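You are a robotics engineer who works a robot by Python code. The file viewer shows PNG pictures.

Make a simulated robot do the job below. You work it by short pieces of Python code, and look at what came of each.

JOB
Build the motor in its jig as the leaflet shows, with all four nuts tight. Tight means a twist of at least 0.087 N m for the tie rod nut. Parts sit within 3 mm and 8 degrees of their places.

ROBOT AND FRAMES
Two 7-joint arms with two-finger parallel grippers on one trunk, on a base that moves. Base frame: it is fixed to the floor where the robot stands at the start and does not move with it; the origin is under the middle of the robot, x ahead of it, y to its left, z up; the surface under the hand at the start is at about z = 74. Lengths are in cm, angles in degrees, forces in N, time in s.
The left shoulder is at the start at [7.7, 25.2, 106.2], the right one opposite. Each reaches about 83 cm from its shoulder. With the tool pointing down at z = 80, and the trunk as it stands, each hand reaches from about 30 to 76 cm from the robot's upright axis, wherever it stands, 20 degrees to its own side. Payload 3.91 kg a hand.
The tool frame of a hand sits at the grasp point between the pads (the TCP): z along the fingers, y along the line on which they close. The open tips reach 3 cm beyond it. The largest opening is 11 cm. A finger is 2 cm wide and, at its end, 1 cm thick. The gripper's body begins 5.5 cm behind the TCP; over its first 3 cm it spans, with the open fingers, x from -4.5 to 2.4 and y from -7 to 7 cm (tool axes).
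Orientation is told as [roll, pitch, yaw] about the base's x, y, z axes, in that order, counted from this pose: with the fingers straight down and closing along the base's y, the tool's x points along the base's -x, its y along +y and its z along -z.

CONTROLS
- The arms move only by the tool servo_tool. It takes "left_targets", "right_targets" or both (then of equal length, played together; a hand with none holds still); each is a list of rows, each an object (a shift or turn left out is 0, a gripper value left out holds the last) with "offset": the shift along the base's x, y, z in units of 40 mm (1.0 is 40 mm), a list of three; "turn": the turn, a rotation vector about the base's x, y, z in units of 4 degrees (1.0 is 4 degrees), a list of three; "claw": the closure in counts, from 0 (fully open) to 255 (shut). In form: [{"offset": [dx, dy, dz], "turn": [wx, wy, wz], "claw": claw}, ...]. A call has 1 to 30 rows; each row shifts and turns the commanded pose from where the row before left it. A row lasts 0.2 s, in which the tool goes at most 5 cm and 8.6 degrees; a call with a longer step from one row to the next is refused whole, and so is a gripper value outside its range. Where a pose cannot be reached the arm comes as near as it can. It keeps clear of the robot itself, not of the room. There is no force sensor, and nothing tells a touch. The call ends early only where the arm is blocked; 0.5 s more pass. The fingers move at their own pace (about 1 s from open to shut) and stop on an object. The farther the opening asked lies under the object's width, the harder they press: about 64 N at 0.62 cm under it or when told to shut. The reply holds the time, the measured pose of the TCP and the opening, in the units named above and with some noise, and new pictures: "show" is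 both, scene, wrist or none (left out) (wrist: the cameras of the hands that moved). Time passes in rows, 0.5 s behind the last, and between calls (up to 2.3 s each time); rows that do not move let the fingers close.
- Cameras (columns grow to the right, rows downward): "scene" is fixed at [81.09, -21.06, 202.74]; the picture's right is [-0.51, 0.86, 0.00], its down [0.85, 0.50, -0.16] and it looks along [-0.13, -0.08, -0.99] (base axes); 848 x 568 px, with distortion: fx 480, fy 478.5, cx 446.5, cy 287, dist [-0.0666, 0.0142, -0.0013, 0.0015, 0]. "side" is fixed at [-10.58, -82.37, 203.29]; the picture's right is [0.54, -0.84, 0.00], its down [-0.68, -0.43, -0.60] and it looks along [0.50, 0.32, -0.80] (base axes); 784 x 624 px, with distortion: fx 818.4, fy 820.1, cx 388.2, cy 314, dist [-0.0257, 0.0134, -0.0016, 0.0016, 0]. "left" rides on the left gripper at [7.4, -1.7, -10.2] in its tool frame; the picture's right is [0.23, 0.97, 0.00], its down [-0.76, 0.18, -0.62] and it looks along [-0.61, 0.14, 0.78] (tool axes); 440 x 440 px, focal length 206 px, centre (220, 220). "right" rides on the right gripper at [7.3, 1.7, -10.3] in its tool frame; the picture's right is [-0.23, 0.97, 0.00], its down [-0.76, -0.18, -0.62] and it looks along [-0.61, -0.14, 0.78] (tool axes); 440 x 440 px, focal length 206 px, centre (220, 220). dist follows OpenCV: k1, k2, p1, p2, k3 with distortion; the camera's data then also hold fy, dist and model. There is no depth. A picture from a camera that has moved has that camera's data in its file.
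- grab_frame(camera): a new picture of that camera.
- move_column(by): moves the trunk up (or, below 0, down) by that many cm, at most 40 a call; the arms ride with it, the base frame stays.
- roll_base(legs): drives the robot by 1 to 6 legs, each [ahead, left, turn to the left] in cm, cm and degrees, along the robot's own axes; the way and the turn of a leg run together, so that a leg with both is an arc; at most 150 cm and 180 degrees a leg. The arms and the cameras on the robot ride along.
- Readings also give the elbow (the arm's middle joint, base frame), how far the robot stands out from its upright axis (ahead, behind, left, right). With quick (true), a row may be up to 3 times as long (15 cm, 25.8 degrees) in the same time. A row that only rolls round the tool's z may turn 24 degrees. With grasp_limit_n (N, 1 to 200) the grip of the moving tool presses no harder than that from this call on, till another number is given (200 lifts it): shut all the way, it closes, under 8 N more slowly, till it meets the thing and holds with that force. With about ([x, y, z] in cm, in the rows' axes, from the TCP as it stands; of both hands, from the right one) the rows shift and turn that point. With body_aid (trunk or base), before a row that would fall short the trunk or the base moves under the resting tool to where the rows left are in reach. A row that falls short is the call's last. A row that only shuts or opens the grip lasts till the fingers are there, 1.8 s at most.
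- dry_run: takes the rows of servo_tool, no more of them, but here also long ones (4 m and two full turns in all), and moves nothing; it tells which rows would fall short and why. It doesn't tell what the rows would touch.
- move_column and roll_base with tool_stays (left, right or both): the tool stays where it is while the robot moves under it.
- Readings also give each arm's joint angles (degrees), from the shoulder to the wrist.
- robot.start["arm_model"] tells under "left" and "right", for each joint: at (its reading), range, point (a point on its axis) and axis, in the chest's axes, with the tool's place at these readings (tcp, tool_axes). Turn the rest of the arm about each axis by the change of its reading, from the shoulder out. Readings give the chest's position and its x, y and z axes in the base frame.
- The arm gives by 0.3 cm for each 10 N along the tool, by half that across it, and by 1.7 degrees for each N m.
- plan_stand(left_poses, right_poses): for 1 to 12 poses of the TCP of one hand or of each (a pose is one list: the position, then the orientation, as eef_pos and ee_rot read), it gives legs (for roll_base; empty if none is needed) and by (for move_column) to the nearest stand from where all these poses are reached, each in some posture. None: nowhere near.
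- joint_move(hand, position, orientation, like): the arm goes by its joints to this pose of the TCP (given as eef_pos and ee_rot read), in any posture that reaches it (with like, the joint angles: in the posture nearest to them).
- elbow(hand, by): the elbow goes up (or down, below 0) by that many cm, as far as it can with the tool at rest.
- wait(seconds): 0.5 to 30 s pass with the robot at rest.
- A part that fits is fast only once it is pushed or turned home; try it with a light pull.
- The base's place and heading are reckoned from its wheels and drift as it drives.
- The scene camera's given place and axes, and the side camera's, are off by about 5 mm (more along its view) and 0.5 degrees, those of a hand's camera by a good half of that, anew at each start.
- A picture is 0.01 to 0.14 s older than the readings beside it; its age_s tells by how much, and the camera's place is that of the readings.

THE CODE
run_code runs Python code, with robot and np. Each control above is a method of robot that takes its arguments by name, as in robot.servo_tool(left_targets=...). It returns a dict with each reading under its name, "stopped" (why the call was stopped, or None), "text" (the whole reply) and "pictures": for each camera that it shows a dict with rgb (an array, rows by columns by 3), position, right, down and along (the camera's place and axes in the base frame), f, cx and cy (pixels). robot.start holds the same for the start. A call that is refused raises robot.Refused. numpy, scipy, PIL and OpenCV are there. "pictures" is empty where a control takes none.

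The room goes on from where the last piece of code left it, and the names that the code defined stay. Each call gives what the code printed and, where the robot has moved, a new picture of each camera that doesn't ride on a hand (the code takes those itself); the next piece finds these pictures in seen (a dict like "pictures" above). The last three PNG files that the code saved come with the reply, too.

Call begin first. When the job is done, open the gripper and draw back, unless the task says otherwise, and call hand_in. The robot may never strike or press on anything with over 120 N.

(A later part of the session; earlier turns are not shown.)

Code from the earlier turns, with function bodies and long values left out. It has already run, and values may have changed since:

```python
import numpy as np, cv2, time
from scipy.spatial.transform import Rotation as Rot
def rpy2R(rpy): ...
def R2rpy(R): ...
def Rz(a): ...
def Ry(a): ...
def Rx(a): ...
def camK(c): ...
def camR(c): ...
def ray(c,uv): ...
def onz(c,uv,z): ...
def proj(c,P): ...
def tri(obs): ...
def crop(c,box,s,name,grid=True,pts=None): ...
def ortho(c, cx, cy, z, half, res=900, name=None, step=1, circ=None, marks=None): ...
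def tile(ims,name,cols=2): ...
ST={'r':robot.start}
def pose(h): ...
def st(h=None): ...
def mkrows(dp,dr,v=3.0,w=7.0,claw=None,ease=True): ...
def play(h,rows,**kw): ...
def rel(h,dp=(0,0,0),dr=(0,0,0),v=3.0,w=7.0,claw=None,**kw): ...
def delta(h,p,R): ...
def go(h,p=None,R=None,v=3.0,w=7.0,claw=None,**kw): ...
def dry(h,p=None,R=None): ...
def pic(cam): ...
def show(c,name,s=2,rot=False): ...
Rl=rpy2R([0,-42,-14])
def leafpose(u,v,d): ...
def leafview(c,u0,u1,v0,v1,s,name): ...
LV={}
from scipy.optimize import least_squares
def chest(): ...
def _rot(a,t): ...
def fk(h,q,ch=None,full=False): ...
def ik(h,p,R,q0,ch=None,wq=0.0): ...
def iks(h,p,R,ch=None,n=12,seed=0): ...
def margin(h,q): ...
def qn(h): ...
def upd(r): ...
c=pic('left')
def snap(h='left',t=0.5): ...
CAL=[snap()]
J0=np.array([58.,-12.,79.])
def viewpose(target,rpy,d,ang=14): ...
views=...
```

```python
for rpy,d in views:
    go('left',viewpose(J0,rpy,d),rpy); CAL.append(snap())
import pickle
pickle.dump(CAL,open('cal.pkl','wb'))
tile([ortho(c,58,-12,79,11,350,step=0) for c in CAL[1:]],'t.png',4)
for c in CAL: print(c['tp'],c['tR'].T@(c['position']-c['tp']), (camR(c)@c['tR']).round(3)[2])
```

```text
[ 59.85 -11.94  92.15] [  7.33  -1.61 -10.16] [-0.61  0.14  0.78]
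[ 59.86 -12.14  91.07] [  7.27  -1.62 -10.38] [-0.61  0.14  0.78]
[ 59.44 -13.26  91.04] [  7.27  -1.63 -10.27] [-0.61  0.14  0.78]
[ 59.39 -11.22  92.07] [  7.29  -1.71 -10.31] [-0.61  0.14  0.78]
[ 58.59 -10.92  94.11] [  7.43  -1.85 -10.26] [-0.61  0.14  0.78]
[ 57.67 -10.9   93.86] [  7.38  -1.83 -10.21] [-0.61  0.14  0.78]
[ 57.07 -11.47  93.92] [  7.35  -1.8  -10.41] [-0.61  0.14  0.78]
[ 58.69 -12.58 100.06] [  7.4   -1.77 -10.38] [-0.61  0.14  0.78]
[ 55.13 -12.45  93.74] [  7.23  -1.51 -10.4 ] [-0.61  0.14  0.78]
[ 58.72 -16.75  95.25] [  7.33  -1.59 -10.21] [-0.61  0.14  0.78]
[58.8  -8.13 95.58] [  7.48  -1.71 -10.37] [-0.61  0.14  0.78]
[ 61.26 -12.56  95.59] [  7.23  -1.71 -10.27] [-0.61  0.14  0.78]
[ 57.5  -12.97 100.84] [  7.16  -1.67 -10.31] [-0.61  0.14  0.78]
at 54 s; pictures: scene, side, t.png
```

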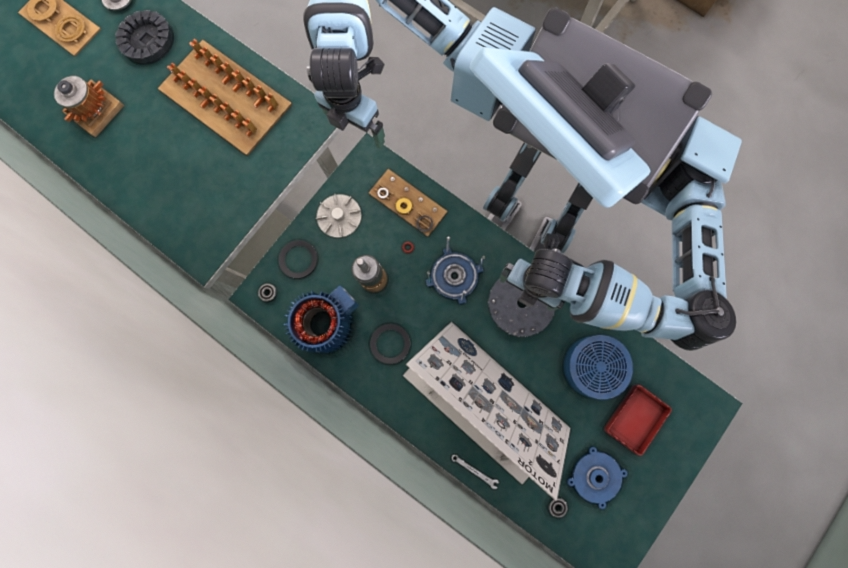

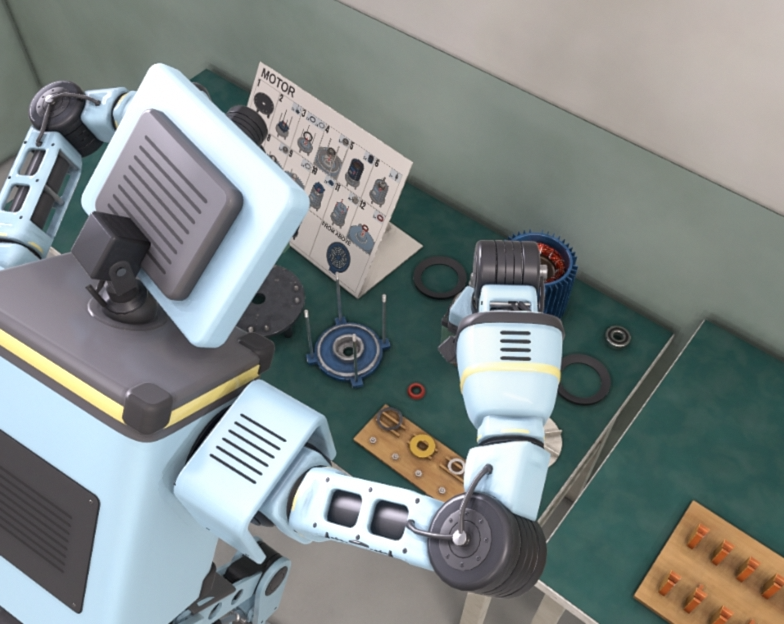

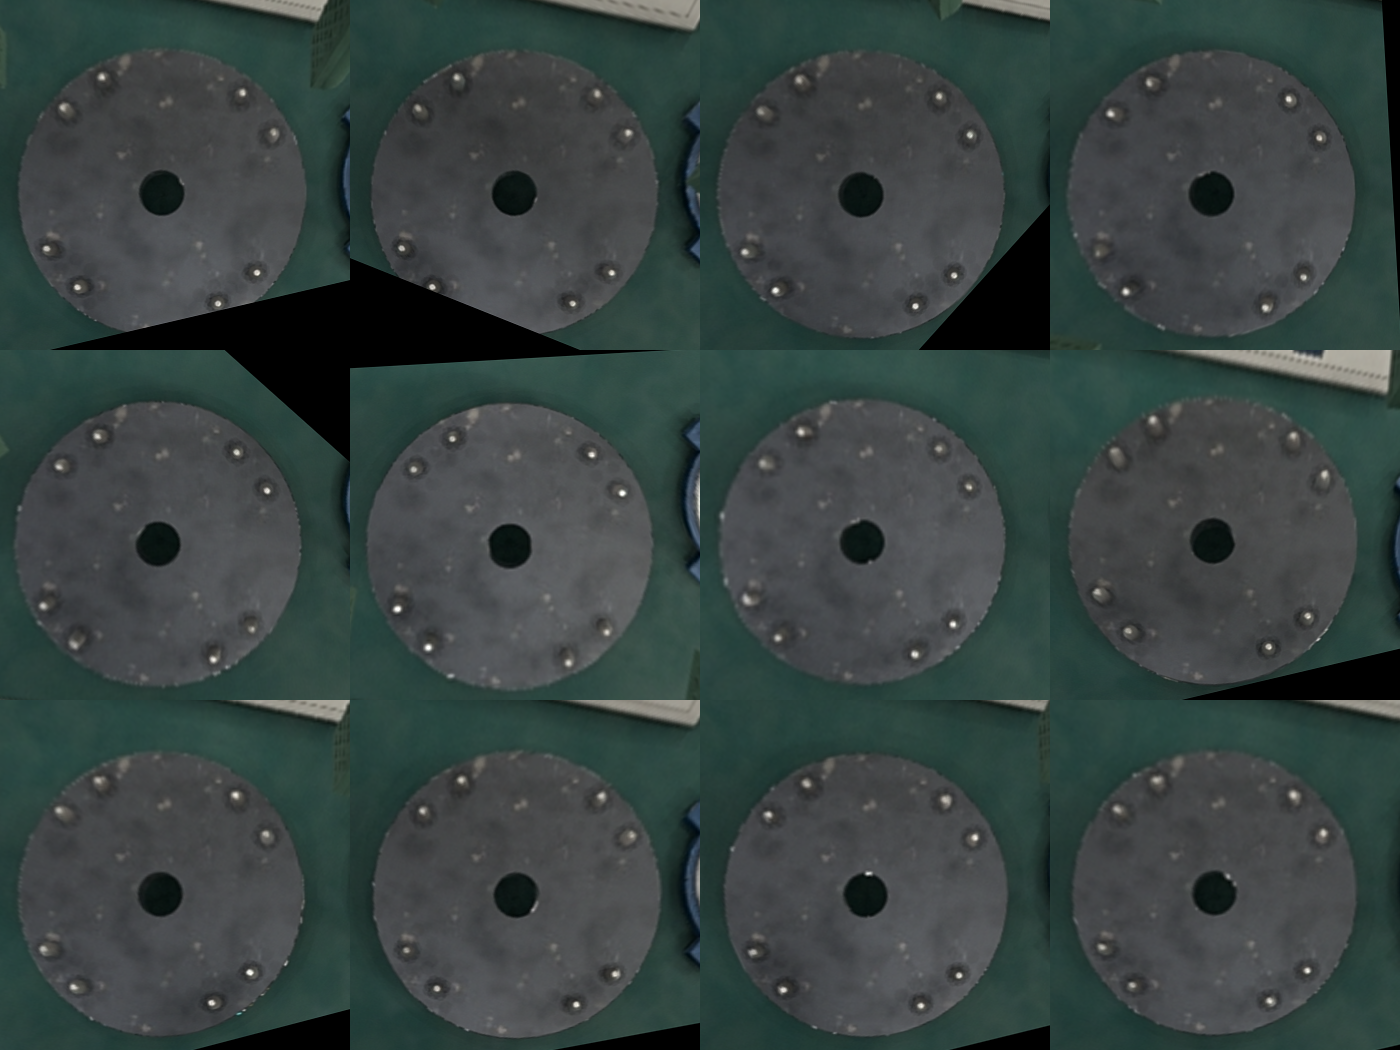

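```python
def flow(a,b,box):
    x0,y0,x1,y1=box
    A=cv2.cvtColor(a,cv2.COLOR_RGB2GRAY)[y0:y1,x0:x1].astype(np.float32);B=cv2.cvtColor(b,cv2.COLOR_RGB2GRAY)[y0:y1,x0:x1].astype(np.float32)
    W=np.eye(2,3,dtype=np.float32)
    cc,W=cv2.findTransformECC(A,B,W,cv2.MOTION_TRANSLATION,(3,100,1e-6),None,3); return W[:,2]
c0=pic('left'); P0=np.array([56.9,-11.2,79]); u0=proj(c0,P0); box=[int(u0[0]-60),int(u0[1]-55),int(u0[0]+60),int(u0[1]+55)]
for i in range(10):
    r=upd(robot.wait(seconds=0.5)); c=pic('left'); c2=pic('left')
    print(r['t'],r['left_eef_pos'],r['left_ee_rot'],r['chest position'],r['robot x, y, heading'],c['position'],c2['position'],'pred',proj(c,P0)-u0,'meas',flow(c0['rgb'],c['rgb'],box),flow(c0['rgb'],c2['rgb'],box))
```

```text
54.6 [57.5, -12.97, 100.84] [0.1, 0.0, -0.2] [17.88, -20.36, 107.75] [12.39, -20.2, 0.2] [ 50.33 -14.63 111.15] [ 50.33 -14.63 111.15] pred [-0.02  0.06] meas [-0.01  0.05] [-0.01  0.05]
55.1 [57.5, -12.97, 100.83] [0.1, 0.0, -0.2] [17.88, -20.36, 107.75] [12.39, -20.2, 0.2] [ 50.33 -14.63 111.14] [ 50.33 -14.63 111.14] pred [-0.01  0.09] meas [-0.03  0.07] [-0.03  0.07]
55.6 [57.5, -12.97, 100.84] [0.1, 0.0, -0.2] [17.88, -20.36, 107.75] [12.39, -20.2, 0.2] [ 50.33 -14.63 111.15] [ 50.33 -14.63 111.15] pred [-0.01  0.06] meas [-0.03  0.08] [-0.04  0.08]
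56.1 [57.5, -12.97, 100.84] [0.1, 0.0, -0.2] [17.88, -20.36, 107.75] [12.39, -20.2, 0.2] [ 50.33 -14.63 111.15] [ 50.33 -14.63 111.15] pred [-0.01  0.06] meas [-0.02  0.05] [-0.02  0.05]
56.6 [57.5, -12.97, 100.84] [0.1, 0.0, -0.2] [17.88, -20.36, 107.75] [12.39, -20.2, 0.2] [ 50.33 -14.63 111.15] [ 50.33 -14.63 111.15] pred [-0.01  0.06] meas [-0.06  0.07] [-0.04  0.08]
57.1 [57.5, -12.97, 100.84] [0.1, 0.0, -0.2] [17.88, -20.36, 107.75] [12.39, -20.2, 0.2] [ 50.33 -14.63 111.15] [ 50.33 -14.63 111.15] pred [-0.01  0.06] meas [-0.01  0.05] [-0.01  0.05]
57.6 [57.5, -12.97, 100.84] [0.1, 0.0, -0.2] [17.88, -20.36, 107.75] [12.39, -20.2, 0.2] [ 50.33 -14.63 111.15] [ 50.33 -14.63 111.15] pred [-0.01  0.06] meas [-0.05  0.09] [-0.04  0.09]
58.1 [57.5, -12.97, 100.84] [0.1, 0.0, -0.2] [17.88, -20.36, 107.75] [12.39, -20.2, 0.2] [ 50.33 -14.63 111.15] [ 50.33 -14.63 111.15] pred [-0.01  0.06] meas [-0.02  0.05] [-0.02  0.05]
58.7 [57.5, -12.97, 100.84] [0.1, 0.0, -0.2] [17.88, -20.36, 107.75] [12.39, -20.2, 0.2] [ 50.33 -14.63 111.15] [ 50.33 -14.63 111.15] pred [-0.01  0.06] meas [-0.05  0.07] [-0.05  0.07]
59.2 [57.5, -12.97, 100.84] [0.1, 0.0, -0.2] [17.88, -20.36, 107.75] [12.39, -20.2, 0.2] [ 50.33 -14.63 111.15] [ 50.33 -14.63 111.15] pred [-0.01  0.06] meas [-0.01  0.05] [-0.02  0.05]
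at 59 s; pictures: scene, side
```

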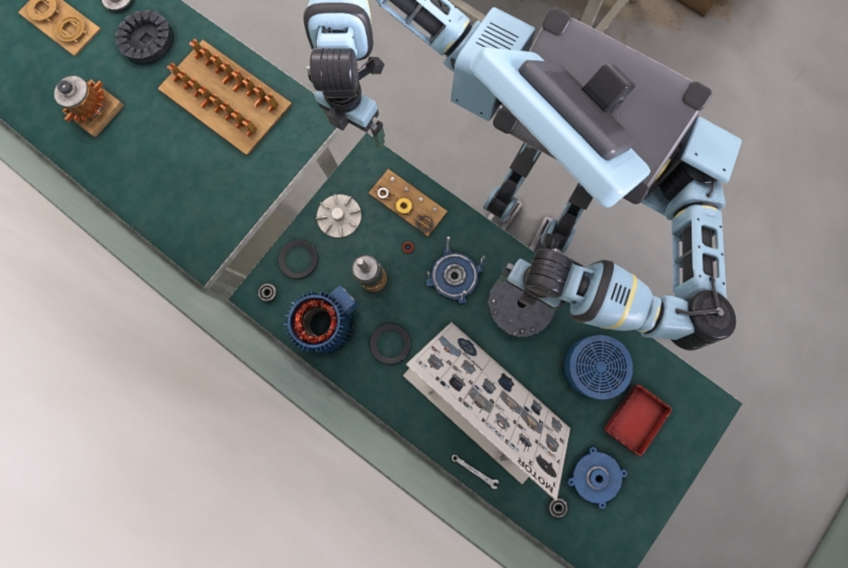

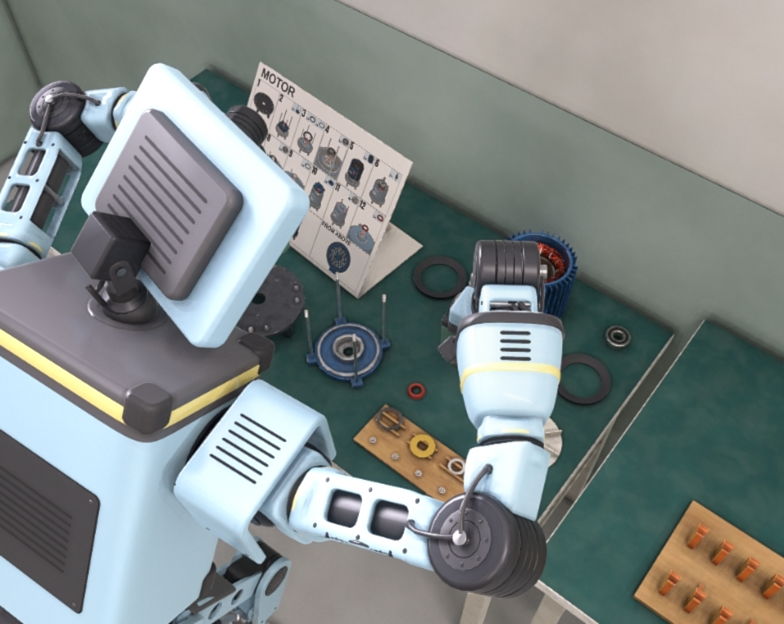

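```python
from scipy import ndimage as ndi
def samp(img,uv): return ndi.map_coordinates(img,[uv[...,1],uv[...,0]],order=3,mode='constant',cval=np.nan,prefilter=True)
def circ_edges(c,img,C,r,w,sign,n=72,thr=0):
    out=[]; a=np.linspace(0,2*np.pi,n,endpoint=False); rr=np.linspace(r-w,r+w,41)
    P=np.array(C)[None,None,:]+np.stack([np.cos(a)[:,None]*rr,np.sin(a)[:,None]*rr,0*a[:,None]*rr],-1)
    uv=proj(c,P.reshape(-1,3)).reshape(n,41,2); V=samp(img,uv)
    H,W=img.shape
    for i in range(n):
        if uv[i].min()<3 or uv[i,:,0].max()>W-4 or uv[i,:,1].max()>H-4: continue
        g=np.gradient(ndi.gaussian_filter1d(V[i],1.5,mode='nearest'))*(1/(rr[1]-rr[0])); g=g*sign if sign else np.abs(g)
        k=np.argmax(g)
        if k<2 or k>38 or g[k]<thr: continue
        d=(g[k-1]-g[k+1])/(2*(g[k-1]-2*g[k]+g[k+1])-1e-9)
        out.append(uv[i,k]+d*(uv[i,k+1]-uv[i,k-1])/2)
    return np.array(out).reshape(-1,2)
def fixcam(c,x):
    d=dict(c); R=camR(c); d['position']=np.array(c['position'])+R.T@x[:3]
    R2=Rot.from_rotvec(np.radians(x[3:6])).as_matrix()@R
    d['right'],d['down'],d['along']=R2
    if len(x)>6: d['f']=c['f']*(1+x[6]/100)
    return d
def fitcirc(P):
    s=least_squares(lambda x:np.hypot(P[:,0]-x[0],P[:,1]-x[1])-x[2],[P[:,0].mean(),P[:,1].mean(),P[:,:2].std()],loss='soft_l1',f_scale=0.02); return s.x,np.median(np.abs(s.fun))
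def orthoarr(c,img,cx,cy,z,half,res):
    g=(np.arange(res)+.5)/res*2*half-half
    X=cx-g[:,None]+0*g[None,:]; Y=cy-g[None,:]+0*g[:,None]
    uv=proj(c,np.c_[X.ravel(),Y.ravel(),np.full(res*res,z)]).astype(np.float32)
    return cv2.remap(img.astype(np.float32),uv[:,0].reshape(res,res),uv[:,1].reshape(res,res),cv2.INTER_CUBIC)
xm=np.zeros(6); Jc=np.array([56.85,-11.2,79.]); 
spk=np.array([[62.5,-11.4],[59.2,-8.6],[53.6,-13.6],[52.6,-13.9],[62.7,-14.4],[55.5,-7.2],[49,-10.2],[59.4,-14],[64.9,-9]])
for it in range(3):
    cs=[fixcam(c,xm) for c in CAL]; E=[];F=[]
    O=[]
    for c in cs:
        im=c['rgb'].astype(float); gr=ndi.gaussian_filter(im[...,1]-im[...,0],0.5); lum=im[...,0]
        E.append((circ_edges(c,gr,Jc,9.0,0.5,1),circ_edges(c,lum,Jc,1.4,0.4,1,36)))
        o=orthoarr(c,lum,Jc[0],Jc[1],Jc[2],10,400); O.append(ndi.gaussian_filter(o,1.5)-ndi.gaussian_filter(o,8))
    for k,c in enumerate(cs):
        for j,s in enumerate(spk):
            v,u=int(round((Jc[0]+10-s[0])*20)),int(round((Jc[1]+10-s[1])*20)); h=14
            T=O[3][v-h:v+h,u-h:u+h]; I=O[k][v-h-9:v+h+9,u-h-9:u+h+9]
            m=cv2.matchTemplate(I,T,cv2.TM_CCOEFF_NORMED); iv,iu=np.unravel_index(m.argmax(),m.shape)
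            if m.max()<0.8 or min(iv,iu)==0 or max(iv,iu)==18: continue
            dv=iv-9+(m[iv-1,iu]-m[iv+1,iu])/(2*(m[iv-1,iu]-2*m[iv,iu]+m[iv+1,iu])); du=iu-9+(m[iv,iu-1]-m[iv,iu+1])/(2*(m[iv,iu-1]-2*m[iv,iu]+m[iv,iu+1]))
            F.append((k,j,proj(c,[s[0]-dv/20,s[1]-du/20,Jc[2]])))
    def res(x):
        cs=[fixcam(c,x[:6]) for c in CAL]; C=x[6:9]; out=[]
        for c,(e1,e2) in zip(cs,E):
            out.append(np.linalg.norm(onz(c,e1,C[2])[:,:2]-C[:2],axis=1)-x[9]); out.append(np.linalg.norm(onz(c,e2,C[2])[:,:2]-C[:2],axis=1)-x[10])
        for k,j,uv in F: out.append(2*(onz(cs[k],uv,C[2])[:2]-x[11+2*j:13+2*j]))
        out.append(x[:3]*0.05); out.append(x[3:6]*0.05); out.append(0.001*(x[11:]-spk.ravel()))
        return np.concatenate(out)
    s=least_squares(res,np.r_[xm,Jc,9,1.4,spk.ravel()],loss='soft_l1',f_scale=0.03)
    xm=s.x[:6]; Jc=s.x[6:9]; print(s.x[:11].round(3),np.median(np.abs(s.fun)),len(F))
for c,(e1,e2) in zip(CAL,E):
    c=fixcam(c,xm); a,b=fitcirc(onz(c,e1,Jc[2])); a2,b2=fitcirc(onz(c,e2,Jc[2])); print((a-np.r_[Jc[:2],0]).round(3),round(b,3),(a2-np.r_[Jc[:2],0]).round(3),round(b2,3))
print(np.sqrt(np.diag(np.linalg.inv(s.jac.T@s.jac)))[:11]*0.03*10)
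```

```text
[ -0.32  -0.05   0.06   0.37  -1.57   1.17  56.74 -11.22  79.68   8.78   1.36] 0.04575938887326991 115
[ -0.32  -0.07   0.06   0.4   -1.5    1.05  56.74 -11.22  79.68   8.78   1.36] 0.044730604644283245 115
[ -0.32  -0.07   0.07   0.39  -1.51   1.07  56.74 -11.22  79.68   8.78   1.36] 0.044939208530234254 115
[-0.08  0.04  8.72] 0.014 [-0.09  0.04  1.36] 0.008
[0.08 0.03 8.77] 0.018 [0.07 0.01 1.37] 0.006
[ 0.09 -0.1   8.73] 0.013 [ 0.08 -0.11  1.37] 0.006
[-0.04  0.05  8.77] 0.013 [-0.05  0.03  1.37] 0.006
[-0.01 -0.04  8.79] 0.015 [-0.01 -0.05  1.37] 0.008
[0.04 0.11 8.75] 0.017 [0.05 0.11 1.35] 0.009
[-0.01  0.01  8.78] 0.017 [0.01 0.02 1.35] 0.011
[-0.02 -0.05  8.81] 0.022 [-0.01 -0.06  1.36] 0.011
[-0.03 -0.02  8.8 ] 0.019 [-0.01  0.01  1.37] 0.008
[0.01 0.01 8.76] 0.024 [-0.01  0.02  1.36] 0.01
[-0.07  0.01  8.8 ] 0.019 [-0.07  0.    1.36] 0.014
[ 0.07 -0.1   8.72] 0.015 [ 0.04 -0.13  1.34] 0.009
[0.09 0.04 8.78] 0.017 [0.07 0.03 1.35] 0.011
[0.15 0.25 0.51 0.35 0.81 1.42 0.04 0.05 0.11 0.18 0.04]
at 59 s; pictures: none, as the robot has not moved
```

```python
cp=[CAL[0]['tp'].copy()]; cR=[CAL[0]['tR'].copy()]
for k,(rpy,d) in enumerate(views):
    cp.append(cp[-1]+viewpose(J0,rpy,d)-CAL[k]['tp']); cR.append(rpy2R(rpy)@CAL[k]['tR'].T@cR[-1])
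for k,c in enumerate(CAL): print(c['tp']-cp[k],np.degrees(Rot.from_matrix(c['tR']@cR[k].T).as_rotvec()), fk('left',c['q'])[0]-cp[k])
off=np.mean([c['tp']-cp[k] for k,c in enumerate(CAL)],0); cp=[p+off for p in cp]
offR=Rot.from_matrix([cR[k].T@c['tR'] for k,c in enumerate(CAL)]).mean().as_matrix(); cR=[R@offR for R in cR]
mt=np.mean([c['tR'].T@(c['position']-c['tp']) for c in CAL],0); mR=Rot.from_matrix([camR(c)@c['tR'] for c in CAL]).mean().as_matrix(); print(mt,mR.round(4))
def withpose(c,p,R,mt,mR):
    d=dict(c); d['position']=p+R@mt; d['right'],d['down'],d['along']=mR@R.T; return d
for nm,CC in [('cmd',[withpose(c,cp[k],cR[k],mt,mR) for k,c in enumerate(CAL)]),('tcp',[withpose(c,c['tp'],c['tR'],mt,mR) for k,c in enumerate(CAL)])]:
    def res(x):
        cs=[fixcam(c,x[:6]) for c in CC]; C=x[6:9]; out=[]
        for c,(e1,e2) in zip(cs,E):
            out.append(np.linalg.norm(onz(c,e1,C[2])[:,:2]-C[:2],axis=1)-x[9]); out.append(np.linalg.norm(onz(c,e2,C[2])[:,:2]-C[:2],axis=1)-x[10])
        for k,j,uv in F: out.append(2*(onz(cs[k],uv,C[2])[:2]-x[11+2*j:13+2*j]))
        out.append(x[:3]*0.05); out.append(x[3:6]*0.05); out.append(0.001*(x[11:]-spk.ravel()))
        return np.concatenate(out)
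    s=least_squares(res,np.r_[np.zeros(6),Jc,9,1.4,spk.ravel()],loss='soft_l1',f_scale=0.03)
    print(nm,s.x[:11].round(3),np.median(np.abs(s.fun)))
    for c,(e1,e2) in zip(CC,E):
        c=fixcam(c,s.x[:6]); a,b=fitcirc(onz(c,e1,s.x[8])); print((a-np.r_[s.x[6:8],0]),end=' ')
    print()
```

```text
[0. 0. 0.] [0. 0. 0.] [ 0.03 -0.03  0.93]
[ 0.02 -0.   -0.05] [ 0.2 -0.2  0. ] [-0.05 -0.02  0.95]
[ 0.04 -0.09 -0.12] [ 0.25 -0.17  0.2 ] [ 0.   -0.02  0.02]
[-0.   -0.05 -0.14] [0.22 0.03 0.1 ] [ 0.07 -0.04 -0.14]
[ 0.02  0.01 -0.06] [-0.24  0.35  0.1 ] [ 0.06 -0.02 -0.59]
[ 0.02 -0.02 -0.23] [-0.08 -0.06  0.1 ] [-0.04 -0.09  0.07]
[ 0.11 -0.06 -0.33] [-0.23 -0.16  0.  ] [-0.02  0.01  0.08]
[ 0.02 -0.15 -0.12] [-0.06  0.21  0.2 ] [-0.02 -0.11 -0.18]
[-0.04 -0.22 -0.19] [ 0.53 -0.3   0.45] [-0.03 -0.12  0.68]
[ 0.06 -0.06 -0.19] [ 0.13 -0.17  0.01] [ 0.   -0.06 -0.15]
[ 0.23 -0.06 -0.14] [ 0.43 -0.24  0.09] [ 0.16 -0.05 -0.13]
[-0.07 -0.08 -0.15] [ 0.03 -0.15  0.12] [-0.04 -0.09 -0.06]
[ 0.01 -0.11 -0.13] [ 0.11 -0.15 -0.08] [ 0.05 -0.13 -0.11]
[  7.32  -1.69 -10.3 ] [[ 0.23  0.97  0.  ]
 [-0.76  0.18 -0.62]
 [-0.61  0.14  0.78]]
cmd [  0.05   0.01   0.03  -0.08   0.37  -1.35  56.63 -11.16  79.49   8.84   1.37] 0.03720863022416765
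[-0.02  0.    8.81] [-0.02 -0.04  8.79] [0.03 0.02 8.82] [-0.02 -0.02  8.84] [0.02 0.01 8.84] [0.01 0.01 8.88] [-0.03 -0.08  8.88] [0.11 0.04 8.83] [-0.06 -0.01  8.83] [0.01 0.03 8.87] [-0.14 -0.01  8.85] [0.05 0.02 8.81] [-0.04  0.01  8.83] 
tcp [ -0.16  -0.15   0.11   0.25  -0.95   0.52  56.66 -11.23  79.42   8.82   1.37] 0.041095443426886646
[-0.04  0.    8.84] [0.02 0.01 8.8 ] [-0.01 -0.03  8.81] [-0.05  0.01  8.82] [-0.08  0.07  8.85] [0.03 0.1  8.83] [ 0.08 -0.05  8.79] [-0.   -0.01  8.82] [-0.05 -0.09  8.81] [0.09 0.03 8.84] [0.1  0.06 8.83] [-0.04 -0.02  8.79] [-0.   -0.01  8.82]
at 59 s; pictures: none, as the robot has not moved
```

```python
ch0=(np.array([17.92,-20.38,107.6]),chest()[1])
print(ST['r']['chest axes'])
PP=[]
for k,c in enumerate(CAL):
    p,R=fk('left',c['q'],ch0); z=np.mean([c['tp'][2],(c['position']-R@mt)[2],cp[k][2],cp[k][2]]); print(p-c['tp'],np.degrees(Rot.from_matrix(c['tR']@R.T).as_rotvec()),np.degrees(Rot.from_matrix(camR(c).T@mR@R.T).as_rotvec())); p[2]=z; PP.append((p,R))
mR=Rot.from_matrix([camR(c)@PP[k][1] for k,c in enumerate(CAL)]).mean().as_matrix()
CC=[withpose(c,*PP[k],mt,mR) for k,c in enumerate(CAL)]
def res(x):
    cs=[fixcam(c,x[:6]) for c in CC]; C=x[6:9]; out=[]; dz=x[29:]
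    for k,c in enumerate(cs): c['position']=c['position']+[0,0,dz[k]]
    for c,(e1,e2) in zip(cs,E):
        out.append(np.linalg.norm(onz(c,e1,C[2])[:,:2]-C[:2],axis=1)-x[9]); out.append(np.linalg.norm(onz(c,e2,C[2])[:,:2]-C[:2],axis=1)-x[10])
    for k,j,uv in F: out.append(2*(onz(cs[k],uv,C[2])[:2]-x[11+2*j:13+2*j]))
    out.append(x[:3]*0.1); out.append(x[3:6]*0.1); out.append(0.001*(x[11:29]-spk.ravel())); out.append(dz*0.5)
    return np.concatenate(out)
s=least_squares(res,np.r_[np.zeros(6),Jc,9,1.4,spk.ravel(),np.zeros(13)],loss='soft_l1',f_scale=0.03)
print(s.x[:11].round(3),s.x[29:],np.median(np.abs(s.fun)))
for k,(c,(e1,e2)) in enumerate(zip(CC,E)):
    c=fixcam(c,s.x[:6]); a,b=fitcirc(onz(c,e1,s.x[8]-s.x[29+k])); print((a-np.r_[s.x[6:8],0]),end=' ')
```

```text
[[0.8484, 0.0043, -0.5293], [-0.005, 1.0, 0.0], [0.5293, 0.0027, 0.8484]]
[ 0.07 -0.05  0.78] [0.01 0.56 0.02] [ 0.07  0.54 -0.03]
[-0.03 -0.04  0.85] [0.1  0.46 0.1 ] [0.1  0.43 0.05]
[ 0.    0.05 -0.  ] [0.03 0.2  0.02] [ 0.06  0.04 -0.13]
[ 0.11 -0.01 -0.15] [ 0.   -0.07  0.07] [ 0.09 -0.05  0.04]
[ 0.08 -0.05 -0.68] [-0.   -0.1  -0.06] [ 0.02 -0.1   0.02]
[-0.02 -0.09  0.14] [ 0.1  -0.02 -0.09] [0.06 0.07 0.01]
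[-0.1   0.04  0.27] [-0.02  0.16 -0.17] [-0.04  0.1   0.01]
[ 0.01  0.03 -0.2 ] [-0.04 -0.11 -0.05] [-0.07 -0.12 -0.13]
[0.05 0.09 0.72] [0.24 0.37 0.16] [0.08 0.38 0.13]
[-0.02 -0.02 -0.11] [ 0.01 -0.04  0.04] [-0.02  0.02  0.08]
[-0.03 -0.02 -0.14] [0.08 0.02 0.04] [-0.06  0.   -0.05]
[ 0.07 -0.03 -0.07] [ 0.03  0.05 -0.02] [-0.03  0.04  0.04]
[ 0.07 -0.04 -0.14] [-0.11  0.01  0.05] [-0.07  0.1   0.03]
[ -0.04   0.01  -0.14   0.17  -0.16  -0.5   56.69 -11.23  79.52   8.88   1.38] [-0.08  0.01  0.05 -0.03 -0.03  0.    0.02 -0.02 -0.1  -0.    0.01  0.19  0.06] 0.027103751532046014
[ 0.08 -0.03  8.83] [ 0.04 -0.02  8.86] [-0.    0.07  8.89] [-0.02  0.01  8.88] [-0.04 -0.02  8.88] [ 0.01 -0.01  8.9 ] [0.01 0.04 8.89] [-0.02  0.    8.87] [ 0.01 -0.04  8.87] [-0.02 -0.01  8.89] [0.02 0.05 8.9 ] [-0.   -0.04  8.9 ] [ 0.01 -0.01  8.88]
at 59 s; pictures: none, as the robot has not moved
```

```python
lib4 = r'''
LOG=[]
def upd(r):
    if 'left_eef_pos' in r:
        ST['r']=r; LOG.append({k:v for k,v in r.items() if k not in('pictures','text','arm_model')})
    if r.get('stopped'): print('STOPPED:',r['stopped'])
    extra=[l for l in r['text'].split('\n') if l.strip() and 'joints allow' not in l and not any(l.startswith(k) for k in ['t:','left_','right_','trunk travel','robot x','stands out','chest '])]
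    if extra: print('  >>',' | '.join(extra))
    return r
def orthon(M):
    u,s,vt=np.linalg.svd(M); return u@vt
def chest_srcs(r):
    cR=orthon(np.array(r['chest axes'],float).T); out=[np.array(r['chest position'],float)]; rel={}
    for h in('left','right'):
        p,R,pts=fk(h,r[h+'_joint angles'],(np.zeros(3),cR),True); rel[h]=(p,R)
        out.append(np.array(r[h+'_eef_pos'])-p); out.append(np.array(r[h+'_elbow'])-pts[3])
    return np.array(out),cR,rel
def snap(h='left',t=0.5):
    if t: upd(robot.wait(seconds=t))
    c=dict(pic(h)); c['rd']=LOG[-1]; c['hand']=h; c['gap']=ST['r'][h+'_finger_gap']; c['raw']=(np.array(c['position']),camR(c))
    return c
'''
open('lib4.py','w').write(lib4); exec(lib4)
J0=np.array([56.7,-11.2,79.5])
views2=[([0,0,0],27,12),([0,0,0],20,16),([0,0,-45],20,16),([0,0,45],20,16),([0,0,90],20,16),([0,0,135],22,16),([0,0,180],22,16),([0,0,225],24,16),([0,0,180],30,25),([0,0,90],30,25),([0,0,0],32,28),([0,-20,0],24,14),([20,0,0],26,14),([-20,0,0],26,14),([0,15,0],26,14),([0,0,0],18,22)]
CAL2=[]
for rpy,d,a in views2:
    p=viewpose(J0,rpy,d,a); go('left',p,rpy); CAL2.append(snap())
    S_,cR_,rel_=chest_srcs(LOG[-1]); print(p,'pitch %.3f'%np.degrees(np.arcsin(-cR_[2,0])),S_.mean(0),(S_-S_.mean(0)).std(0), S_[3])
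pickle.dump(CAL2,open('cal2.pkl','wb'))
D=np.array([chest_srcs(c['rd'])[0] for c in CAL2]); D-=D.mean(1,keepdims=True); print(D.mean(0),D.std(0))
```

```text
[ 58.49 -11.66  95.71] pitch 32.209 [ 17.99 -20.4  107.25] [0.08 0.1  0.2 ] [ 17.93 -20.43 107.44]
[ 58.59 -11.1   88.53] pitch 32.296 [ 17.93 -20.32 107.22] [0.1  0.12 0.05] [ 17.93 -20.41 107.25]
[ 58.11 -12.46  88.53] pitch 31.959 [ 17.93 -20.3  107.74] [0.07 0.11 0.07] [ 17.83 -20.42 107.87]
[57.96 -9.79 88.53] pitch 31.939 [ 17.92 -20.43 107.78] [0.07 0.09 0.07] [ 17.85 -20.45 107.89]
[56.6  -9.31 88.53] pitch 32.013 [ 17.84 -20.37 107.69] [0.19 0.08 0.09] [ 17.84 -20.43 107.74]
[ 55.8  -10.21  90.45] pitch 32.180 [ 18.   -20.45 107.38] [0.15 0.13 0.08] [ 17.9  -20.42 107.5 ]
[ 55.36 -11.14  90.45] pitch 32.101 [ 17.93 -20.32 107.58] [0.1  0.15 0.09] [ 17.89 -20.41 107.64]
[ 55.99 -11.6   92.37] pitch 31.915 [ 17.91 -20.36 107.82] [0.12 0.06 0.09] [ 17.83 -20.42 107.88]
[ 61.98 -10.5   96.49] pitch 32.072 [ 17.94 -20.43 107.57] [0.07 0.18 0.09] [ 17.86 -20.43 107.62]
[ 57.4  -16.48  96.49] pitch 32.168 [ 17.98 -20.39 107.44] [0.07 0.12 0.08] [ 17.89 -20.39 107.49]
[ 49.08 -12.06  97.55] pitch 31.980 [ 17.94 -20.4  107.7 ] [0.07 0.02 0.13] [ 17.87 -20.43 107.79]
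[ 53.72 -11.42  92.34] pitch 31.980 [ 17.96 -20.45 107.69] [0.05 0.06 0.12] [ 17.87 -20.43 107.79]
[ 57.81 -16.7   93.49] pitch 32.080 [ 17.99 -20.43 107.6 ] [0.17 0.12 0.09] [ 17.86 -20.4  107.68]
[57.81 -6.42 93.75] pitch 31.668 [ 17.8  -20.45 108.2 ] [0.14 0.07 0.13] [ 17.77 -20.43 108.28]
[ 61.66 -11.58  93.73] pitch 32.075 [ 17.89 -20.4  107.58] [0.03 0.06 0.07] [ 17.89 -20.41 107.64]
[ 57.36 -10.94  85.99] pitch 31.924 [ 17.84 -20.3  107.84] [0.15 0.11 0.06] [ 17.83 -20.41 107.89]
[[ 0.01  0.01 -0.01]
 [ 0.03  0.    0.02]
 [-0.03  0.03 -0.02]
 [-0.06 -0.03  0.08]
 [ 0.05 -0.02 -0.07]] [[0.06 0.06 0.06]
 [0.08 0.05 0.09]
 [0.15 0.18 0.13]
 [0.04 0.05 0.04]
 [0.15 0.12 0.1 ]]
at 98 s; pictures: scene, side
```

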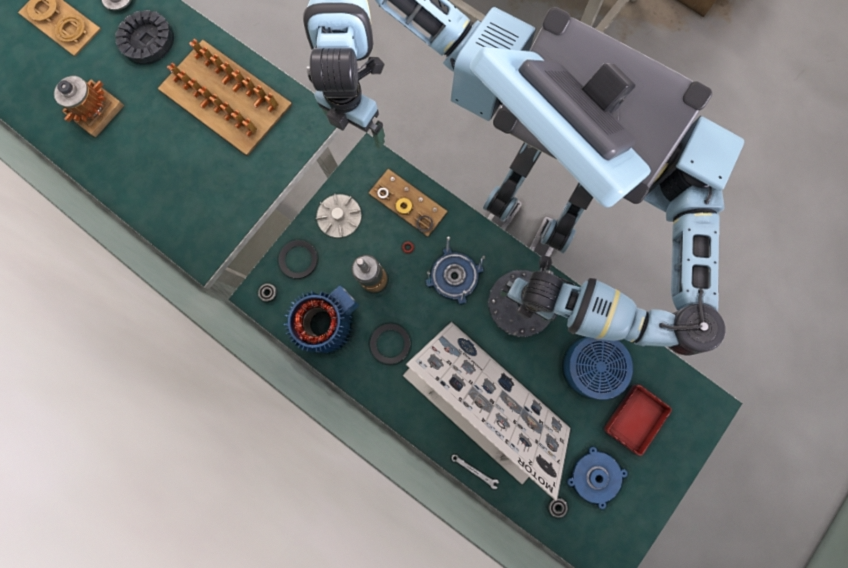

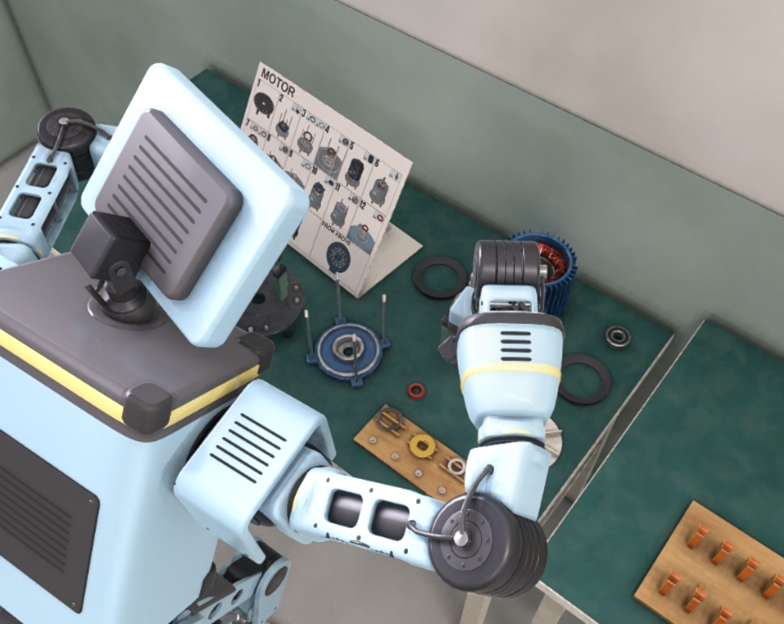

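```python
lib5 = r'''
def chest_ang(r):
    cR=orthon(np.array(r['chest axes'],float).T)
    return cR,np.degrees(np.arctan2(cR[2,2]*0+(-cR[2,0]),cR[2,2])),np.degrees(np.arctan2(-cR[0,1],cR[1,1]))
CH={}
def chest_est(r):
    cR,pit,hd=chest_ang(r); b=r['robot x, y, heading']
    loc=np.array([np.polyval(CH['x'],pit-32),CH['y'],np.polyval(CH['z'],pit-32)])
    return np.array([b[0],b[1],0])+Rz(hd)@loc,cR
def est(h,r=None):
    r=r or ST['r']; return fk(h,r[h+'_joint angles'],chest_est(r))
def pose(h): return est(h)
def chest(): return chest_est(ST['r'])
MT={}
def recam(c):
    p,R=est(c['hand'],c['rd']); t,M=MT[c['hand']]
    c['tp'],c['tR']=p,R; c['position']=p+R@t; c['right'],c['down'],c['along']=M@R.T; return c
def snap(h='left',t=0.5):
    if t: upd(robot.wait(seconds=t))
    c=dict(pic(h)); c['rd']=LOG[-1]; c['hand']=h; c['gap']=ST['r'][h+'_finger_gap']; c['raw']=(np.array(c['position']),camR(c))
    return recam(c)
'''
open('lib5.py','w').write(lib5); exec(lib5)
rows=[]
for r in LOG:
    S_,cR_,rel_=chest_srcs(r); cR_,pit,hd=chest_ang(r); b=r['robot x, y, heading']
    rows.append(np.r_[pit-32,hd,((S_-[b[0],b[1],0])@Rz(hd)).ravel()])
rows=np.array(rows); print(rows[:,1].min(),rows[:,1].max())
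px=np.polyfit(rows[:,0],rows[:,11],1); pz=np.polyfit(rows[:,0],rows[:,13],1); print(px,pz,(np.polyval(px,rows[:,0])-rows[:,11]).std(),(np.polyval(pz,rows[:,0])-rows[:,13]).std())
o=((rows[:,2:5]+rows[:,5:8])/2-rows[:,11:14]).mean(0); print(o)
px[1]+=o[0]; pz[1]+=o[2]; CH.update(x=px,z=pz,y=rows[:,12].mean()+o[1]); print(CH)
mt=np.mean([est('left',c['rd'])[1].T@(c['raw'][0]-est('left',c['rd'])[0]) for c in CAL2],0); mR=Rot.from_matrix([c['raw'][1]@est('left',c['rd'])[1] for c in CAL2]).mean().as_matrix(); print(mt)
MT['left']=(mt,mR); MT0=(mt.copy(),mR.copy())
for c in CAL2: recam(c)
xm=np.zeros(7); Jc=np.array([56.7,-11.23,79.5])
for it in range(2):
    cs=[fixcam(c,xm) for c in CAL2]; E=[];F=[];O=[]
    for c in cs:
        im=c['rgb'].astype(float); gr=ndi.gaussian_filter(im[...,1]-im[...,0],0.5); lum=im[...,0]
        e1=circ_edges(c,gr,Jc,8.88,0.3,1,thr=25); e1=e1[e1[:,1]<205]
        E.append((e1,circ_edges(c,lum,Jc,1.38,0.3,1,36)))
        o=orthoarr(c,lum,Jc[0],Jc[1],Jc[2],10,400); O.append(ndi.gaussian_filter(o,1.5)-ndi.gaussian_filter(o,8))
    for k,c in enumerate(cs):
        for j,s in enumerate(spk):
            v,u=int(round((Jc[0]+10-s[0])*20)),int(round((Jc[1]+10-s[1])*20)); h=14
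            T=O[0][v-h:v+h,u-h:u+h]; I=O[k][v-h-9:v+h+9,u-h-9:u+h+9]
            m=cv2.matchTemplate(I,T,cv2.TM_CCOEFF_NORMED); iv,iu=np.unravel_index(m.argmax(),m.shape)
            if m.max()<0.8 or min(iv,iu)==0 or max(iv,iu)==18: continue
            dv=iv-9+(m[iv-1,iu]-m[iv+1,iu])/(2*(m[iv-1,iu]-2*m[iv,iu]+m[iv+1,iu])); du=iu-9+(m[iv,iu-1]-m[iv,iu+1])/(2*(m[iv,iu-1]-2*m[iv,iu]+m[iv,iu+1]))
            F.append((k,j,proj(c,[s[0]-dv/20,s[1]-du/20,Jc[2]])))
    def res(x):
        cs=[fixcam(c,np.r_[x[:6],x[29]]) for c in CAL2]; C=x[6:9]; out=[]
        for c,(e1,e2) in zip(cs,E):
            out.append(np.linalg.norm(onz(c,e1,C[2])[:,:2]-C[:2],axis=1)-x[9]); out.append(np.linalg.norm(onz(c,e2,C[2])[:,:2]-C[:2],axis=1)-x[10])
        for k,j,uv in F: out.append(2*(onz(cs[k],uv,C[2])[:2]-x[11+2*j:13+2*j]))
        out.append(x[:3]*0.1); out.append(x[3:6]*0.1); out.append(0.001*(x[11:29]-spk.ravel())); out.append(x[29:]*0.1)
        return np.concatenate(out)
    s=least_squares(res,np.r_[xm[:6],Jc,8.88,1.38,spk.ravel(),0],loss='soft_l1',f_scale=0.03)
    xm=np.r_[s.x[:6],s.x[29]]; Jc=s.x[6:9]; print(s.x[:11].round(3),s.x[29],np.median(np.abs(s.fun)),len(F))
for c,(e1,e2) in zip(CAL2,E):
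    c=fixcam(c,xm); a,b=fitcirc(onz(c,e1,Jc[2])); a2,b2=fitcirc(onz(c,e2,Jc[2])); print((a-np.r_[Jc[:2],0]),(a2-np.r_[Jc[:2],0]),len(e1))
```

```text
0.2847447248502297 0.29155956990751314
[0.26 5.47] [ -1.61 107.77] 0.011526237582322433 0.022489001754263452
[ 0.08  0.04 -0.07]
{'x': array([0.26, 5.54]), 'z': array([ -1.61, 107.69]), 'y': np.float64(-0.2132848829622193)}
[  7.36  -1.71 -10.32]
[ -0.1    0.08  -0.02  -0.04  -0.58   0.08  56.69 -11.25  79.54   8.85   1.38] 0.07300249984726473 0.023782817317369087 144
[ -0.11   0.07   0.    -0.02  -0.61   0.08  56.69 -11.25  79.54   8.85   1.37] 0.01932080290089617 0.02396680576084531 144
[0.02 0.01 8.84] [0.03 0.01 1.37] 72
[-0.   -0.01  8.84] [ 0.01 -0.01  1.38] 49
[ 0.01 -0.    8.85] [ 0.   -0.    1.39] 49
[-0.01  0.02  8.84] [-0.    0.03  1.39] 48
[-0.02 -0.01  8.85] [-0.    0.    1.39] 50
[0.01 0.02 8.83] [0.01 0.03 1.38] 64
[-0.03 -0.03  8.84] [-0.03 -0.02  1.38] 64
[0.03 0.03 8.85] [0.02 0.03 1.37] 70
[0.04 0.01 8.85] [0.   0.01 1.35] 52
[ 0.   -0.08  8.86] [-0.01 -0.02  1.36] 52
[ 0.   -0.01  8.85] [0.08 0.   1.35] 48
[-0.05 -0.04  8.84] [ 0.   -0.02  1.38] 72
[ 0.   -0.02  8.86] [0.02 0.03 1.38] 72
[-0.    0.04  8.85] [0.01 0.01 1.37] 72
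[-0.04 -0.01  8.83] [-0.04 -0.03  1.37] 72
[-0.01 -0.    8.86] [-0.01 -0.01  1.39] 40
at 98 s; pictures: none, as the robot has not moved
```

```python
Rx_=Rot.from_rotvec(np.radians(xm[3:6])).as_matrix()
MT['left']=(MT0[0]+MT0[1].T@xm[:3],Rx_@MT0[1]); print(MT['left'])
JIG=np.array([56.69,-11.25,79.54])
def toolcam(c):
    d=dict(c); t,M=MT[c['hand']]; d['position']=t; d['right'],d['down'],d['along']=M; return d
go('left',[57,-11.25,88],[0,0,0])
FG=[]
for cl in (0,100,170,220,255):
    play('left',[{'claw':cl}]); c=snap(); FG.append(c); print(cl,c['gap'])
ims=[]
for c in FG[1:]:
    g=c['gap']/2; pts=[[x,s*(g+t),3] for x in(-1,1) for s in(-1,1) for t in(0,1)]+[[1,s*g,z] for s in(-1,1) for z in(0,1,2)]
    u=proj(toolcam(c),pts); ims.append(crop(c,(140,120,310,260),4,None,pts=u).rotate(180))
tile(ims,'t.png',2)
```

```text
(array([  7.28,  -1.8 , -10.36]), array([[ 0.23,  0.97, -0.01],
       [-0.76,  0.18, -0.62],
       [-0.6 ,  0.15,  0.78]]))
0 10.99
100 6.69
170 3.7
220 1.5
255 0.0
at 104 s; pictures: scene, side, t.png
```

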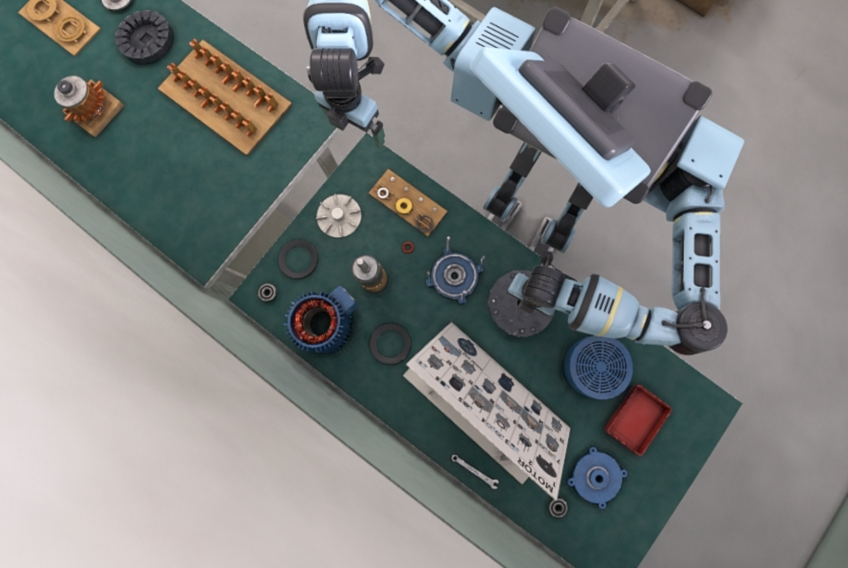

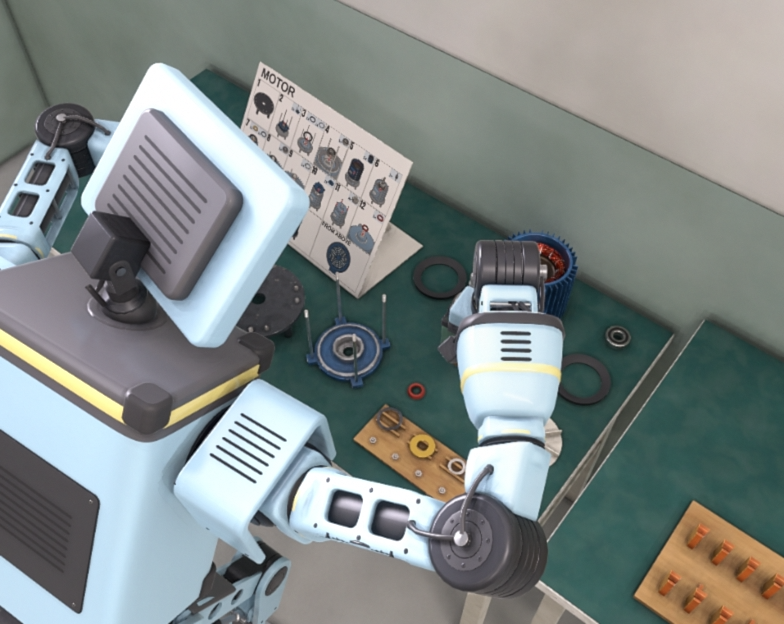

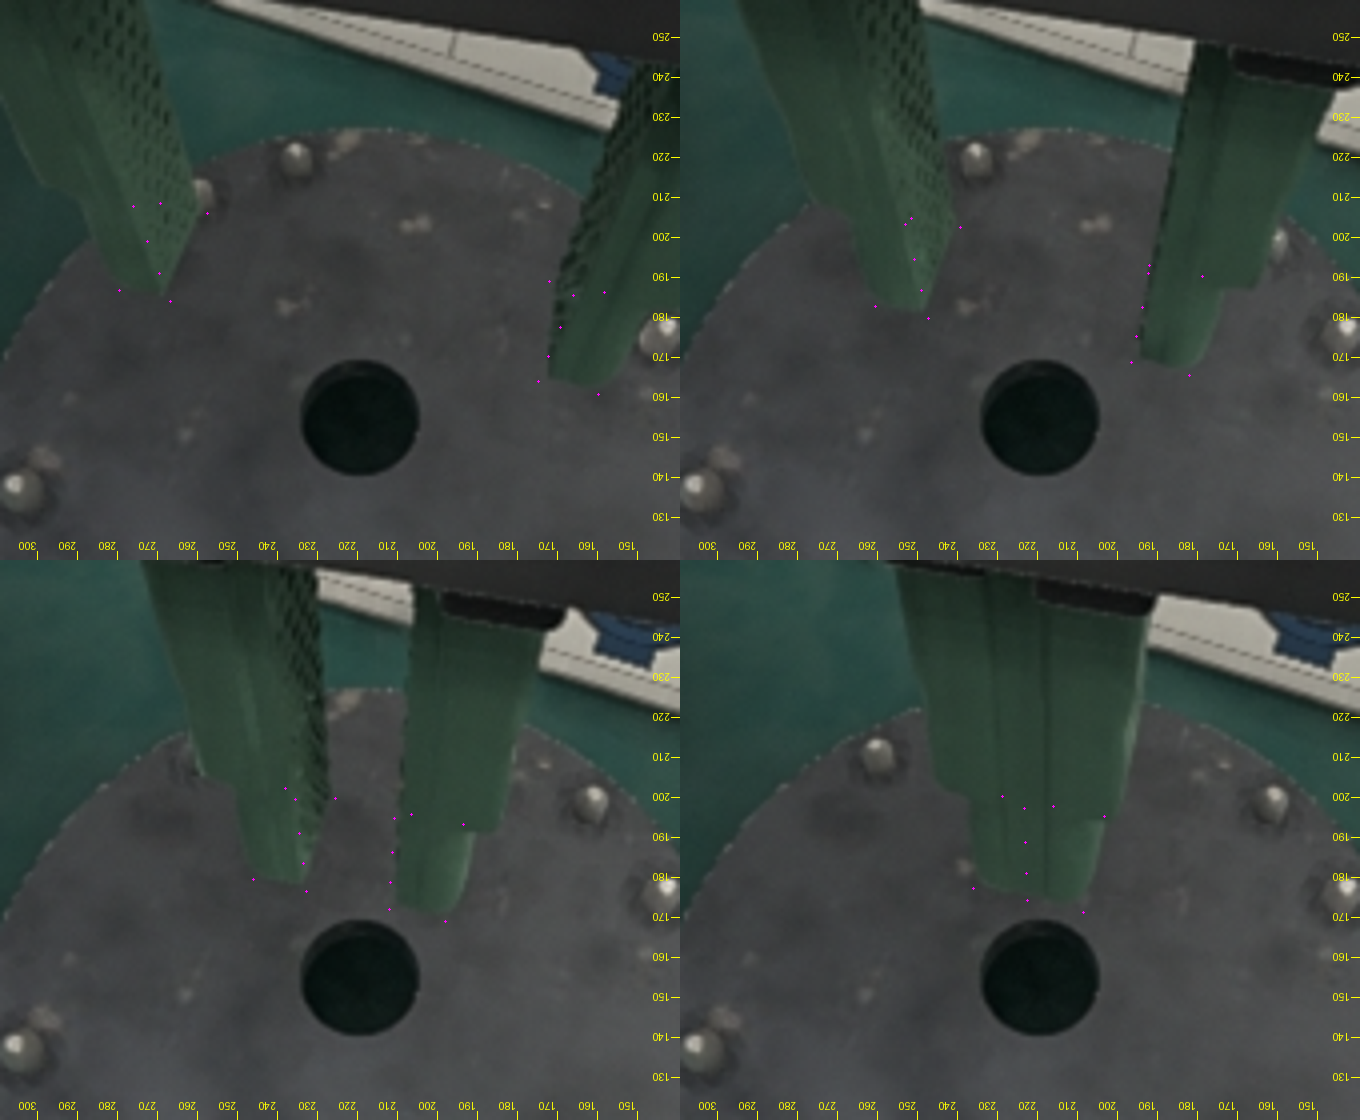

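```python
go('left',[57,-12,100],[0,0,0],claw=0)
ES0=np.array([59.5,-31,76])
VE=[]
for rpy,d,a in [([-35,0,-0],27,14),([0,0,-60],31,20),([0,0,0],31,12),([0,-35,0],30,14),([0,0,90],32,25)]:
    p=viewpose(ES0,rpy,d,a); q,e=ik('left',p,rpy,qn('left'),wq=0.001); print(p,q.round(),round(e,2))
```

```text
[ 60.37 -22.2   89.37] [ 115.   28.  -84.  105.  -86.   60. -106.] 0.0
[ 57.22 -28.62  94.93] [ 134.   -0.  -90.   86.  -78.   91. -154.] 0.0
[ 60.45 -31.78  96.12] [ 136.   -8.  -93.   71.  -75.   90. -102.] 0.0
[ 48.77 -31.7   91.57] [ 140.  -12.  -98.  112. -108.   92.  -56.] 0.0
[ 60.36 -37.12  94.8 ] [136. -18. -95.  58. -74.  89. -15.] 0.0
at 106 s; pictures: scene, side
```

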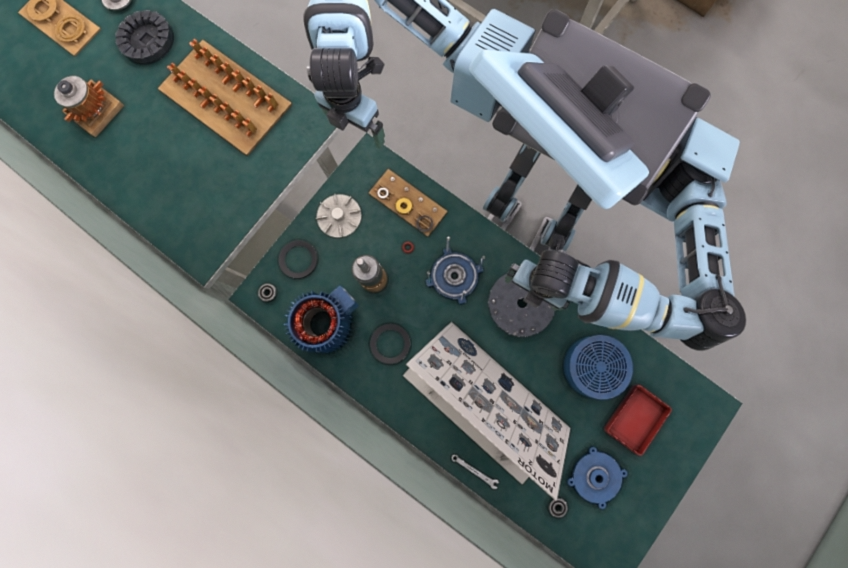

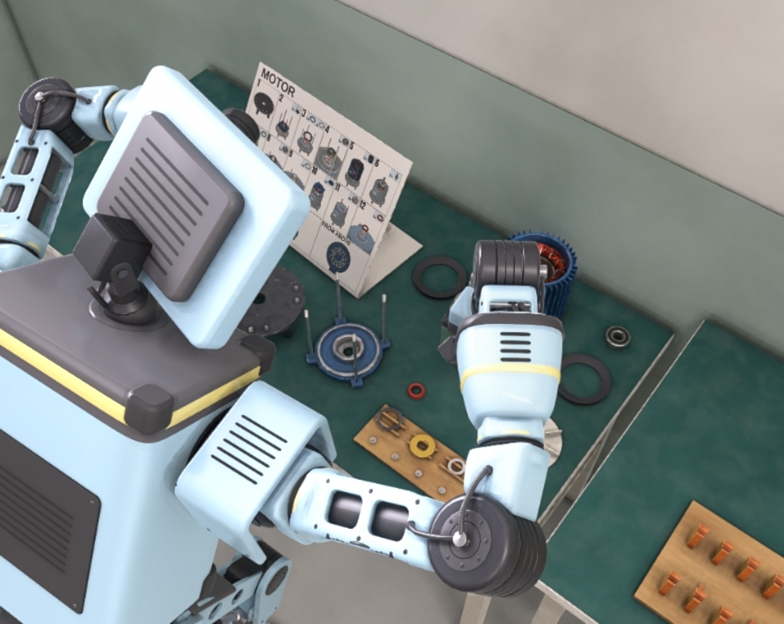

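```python
VE=[]
for p,rpy in [([60,-19,96],[-25,0,0]),([58,-28,96],[0,0,-60]),([61,-31.8,96],[0,0,0]),([50,-31,96],[0,-30,0]),([60.4,-33,96],[0,0,90])]:
    go('left',p,rpy); VE.append(snap()); print(pose('left')[0])
go('left',[60,-30,98],[0,0,0])
tile([show(c,None,1.5,True) for c in VE[:4]],'t.png',2)
ortho(VE[2],59.5,-31,76,9,1000,'o.png')
```

```text
[ 60.05 -19.09  95.81]
[ 57.87 -27.99  96.1 ]
[ 61.14 -31.79  96.  ]
[ 50.08 -31.    95.98]
[ 60.27 -33.03  96.11]
at 123 s; pictures: scene, side, t.png, o.png
```

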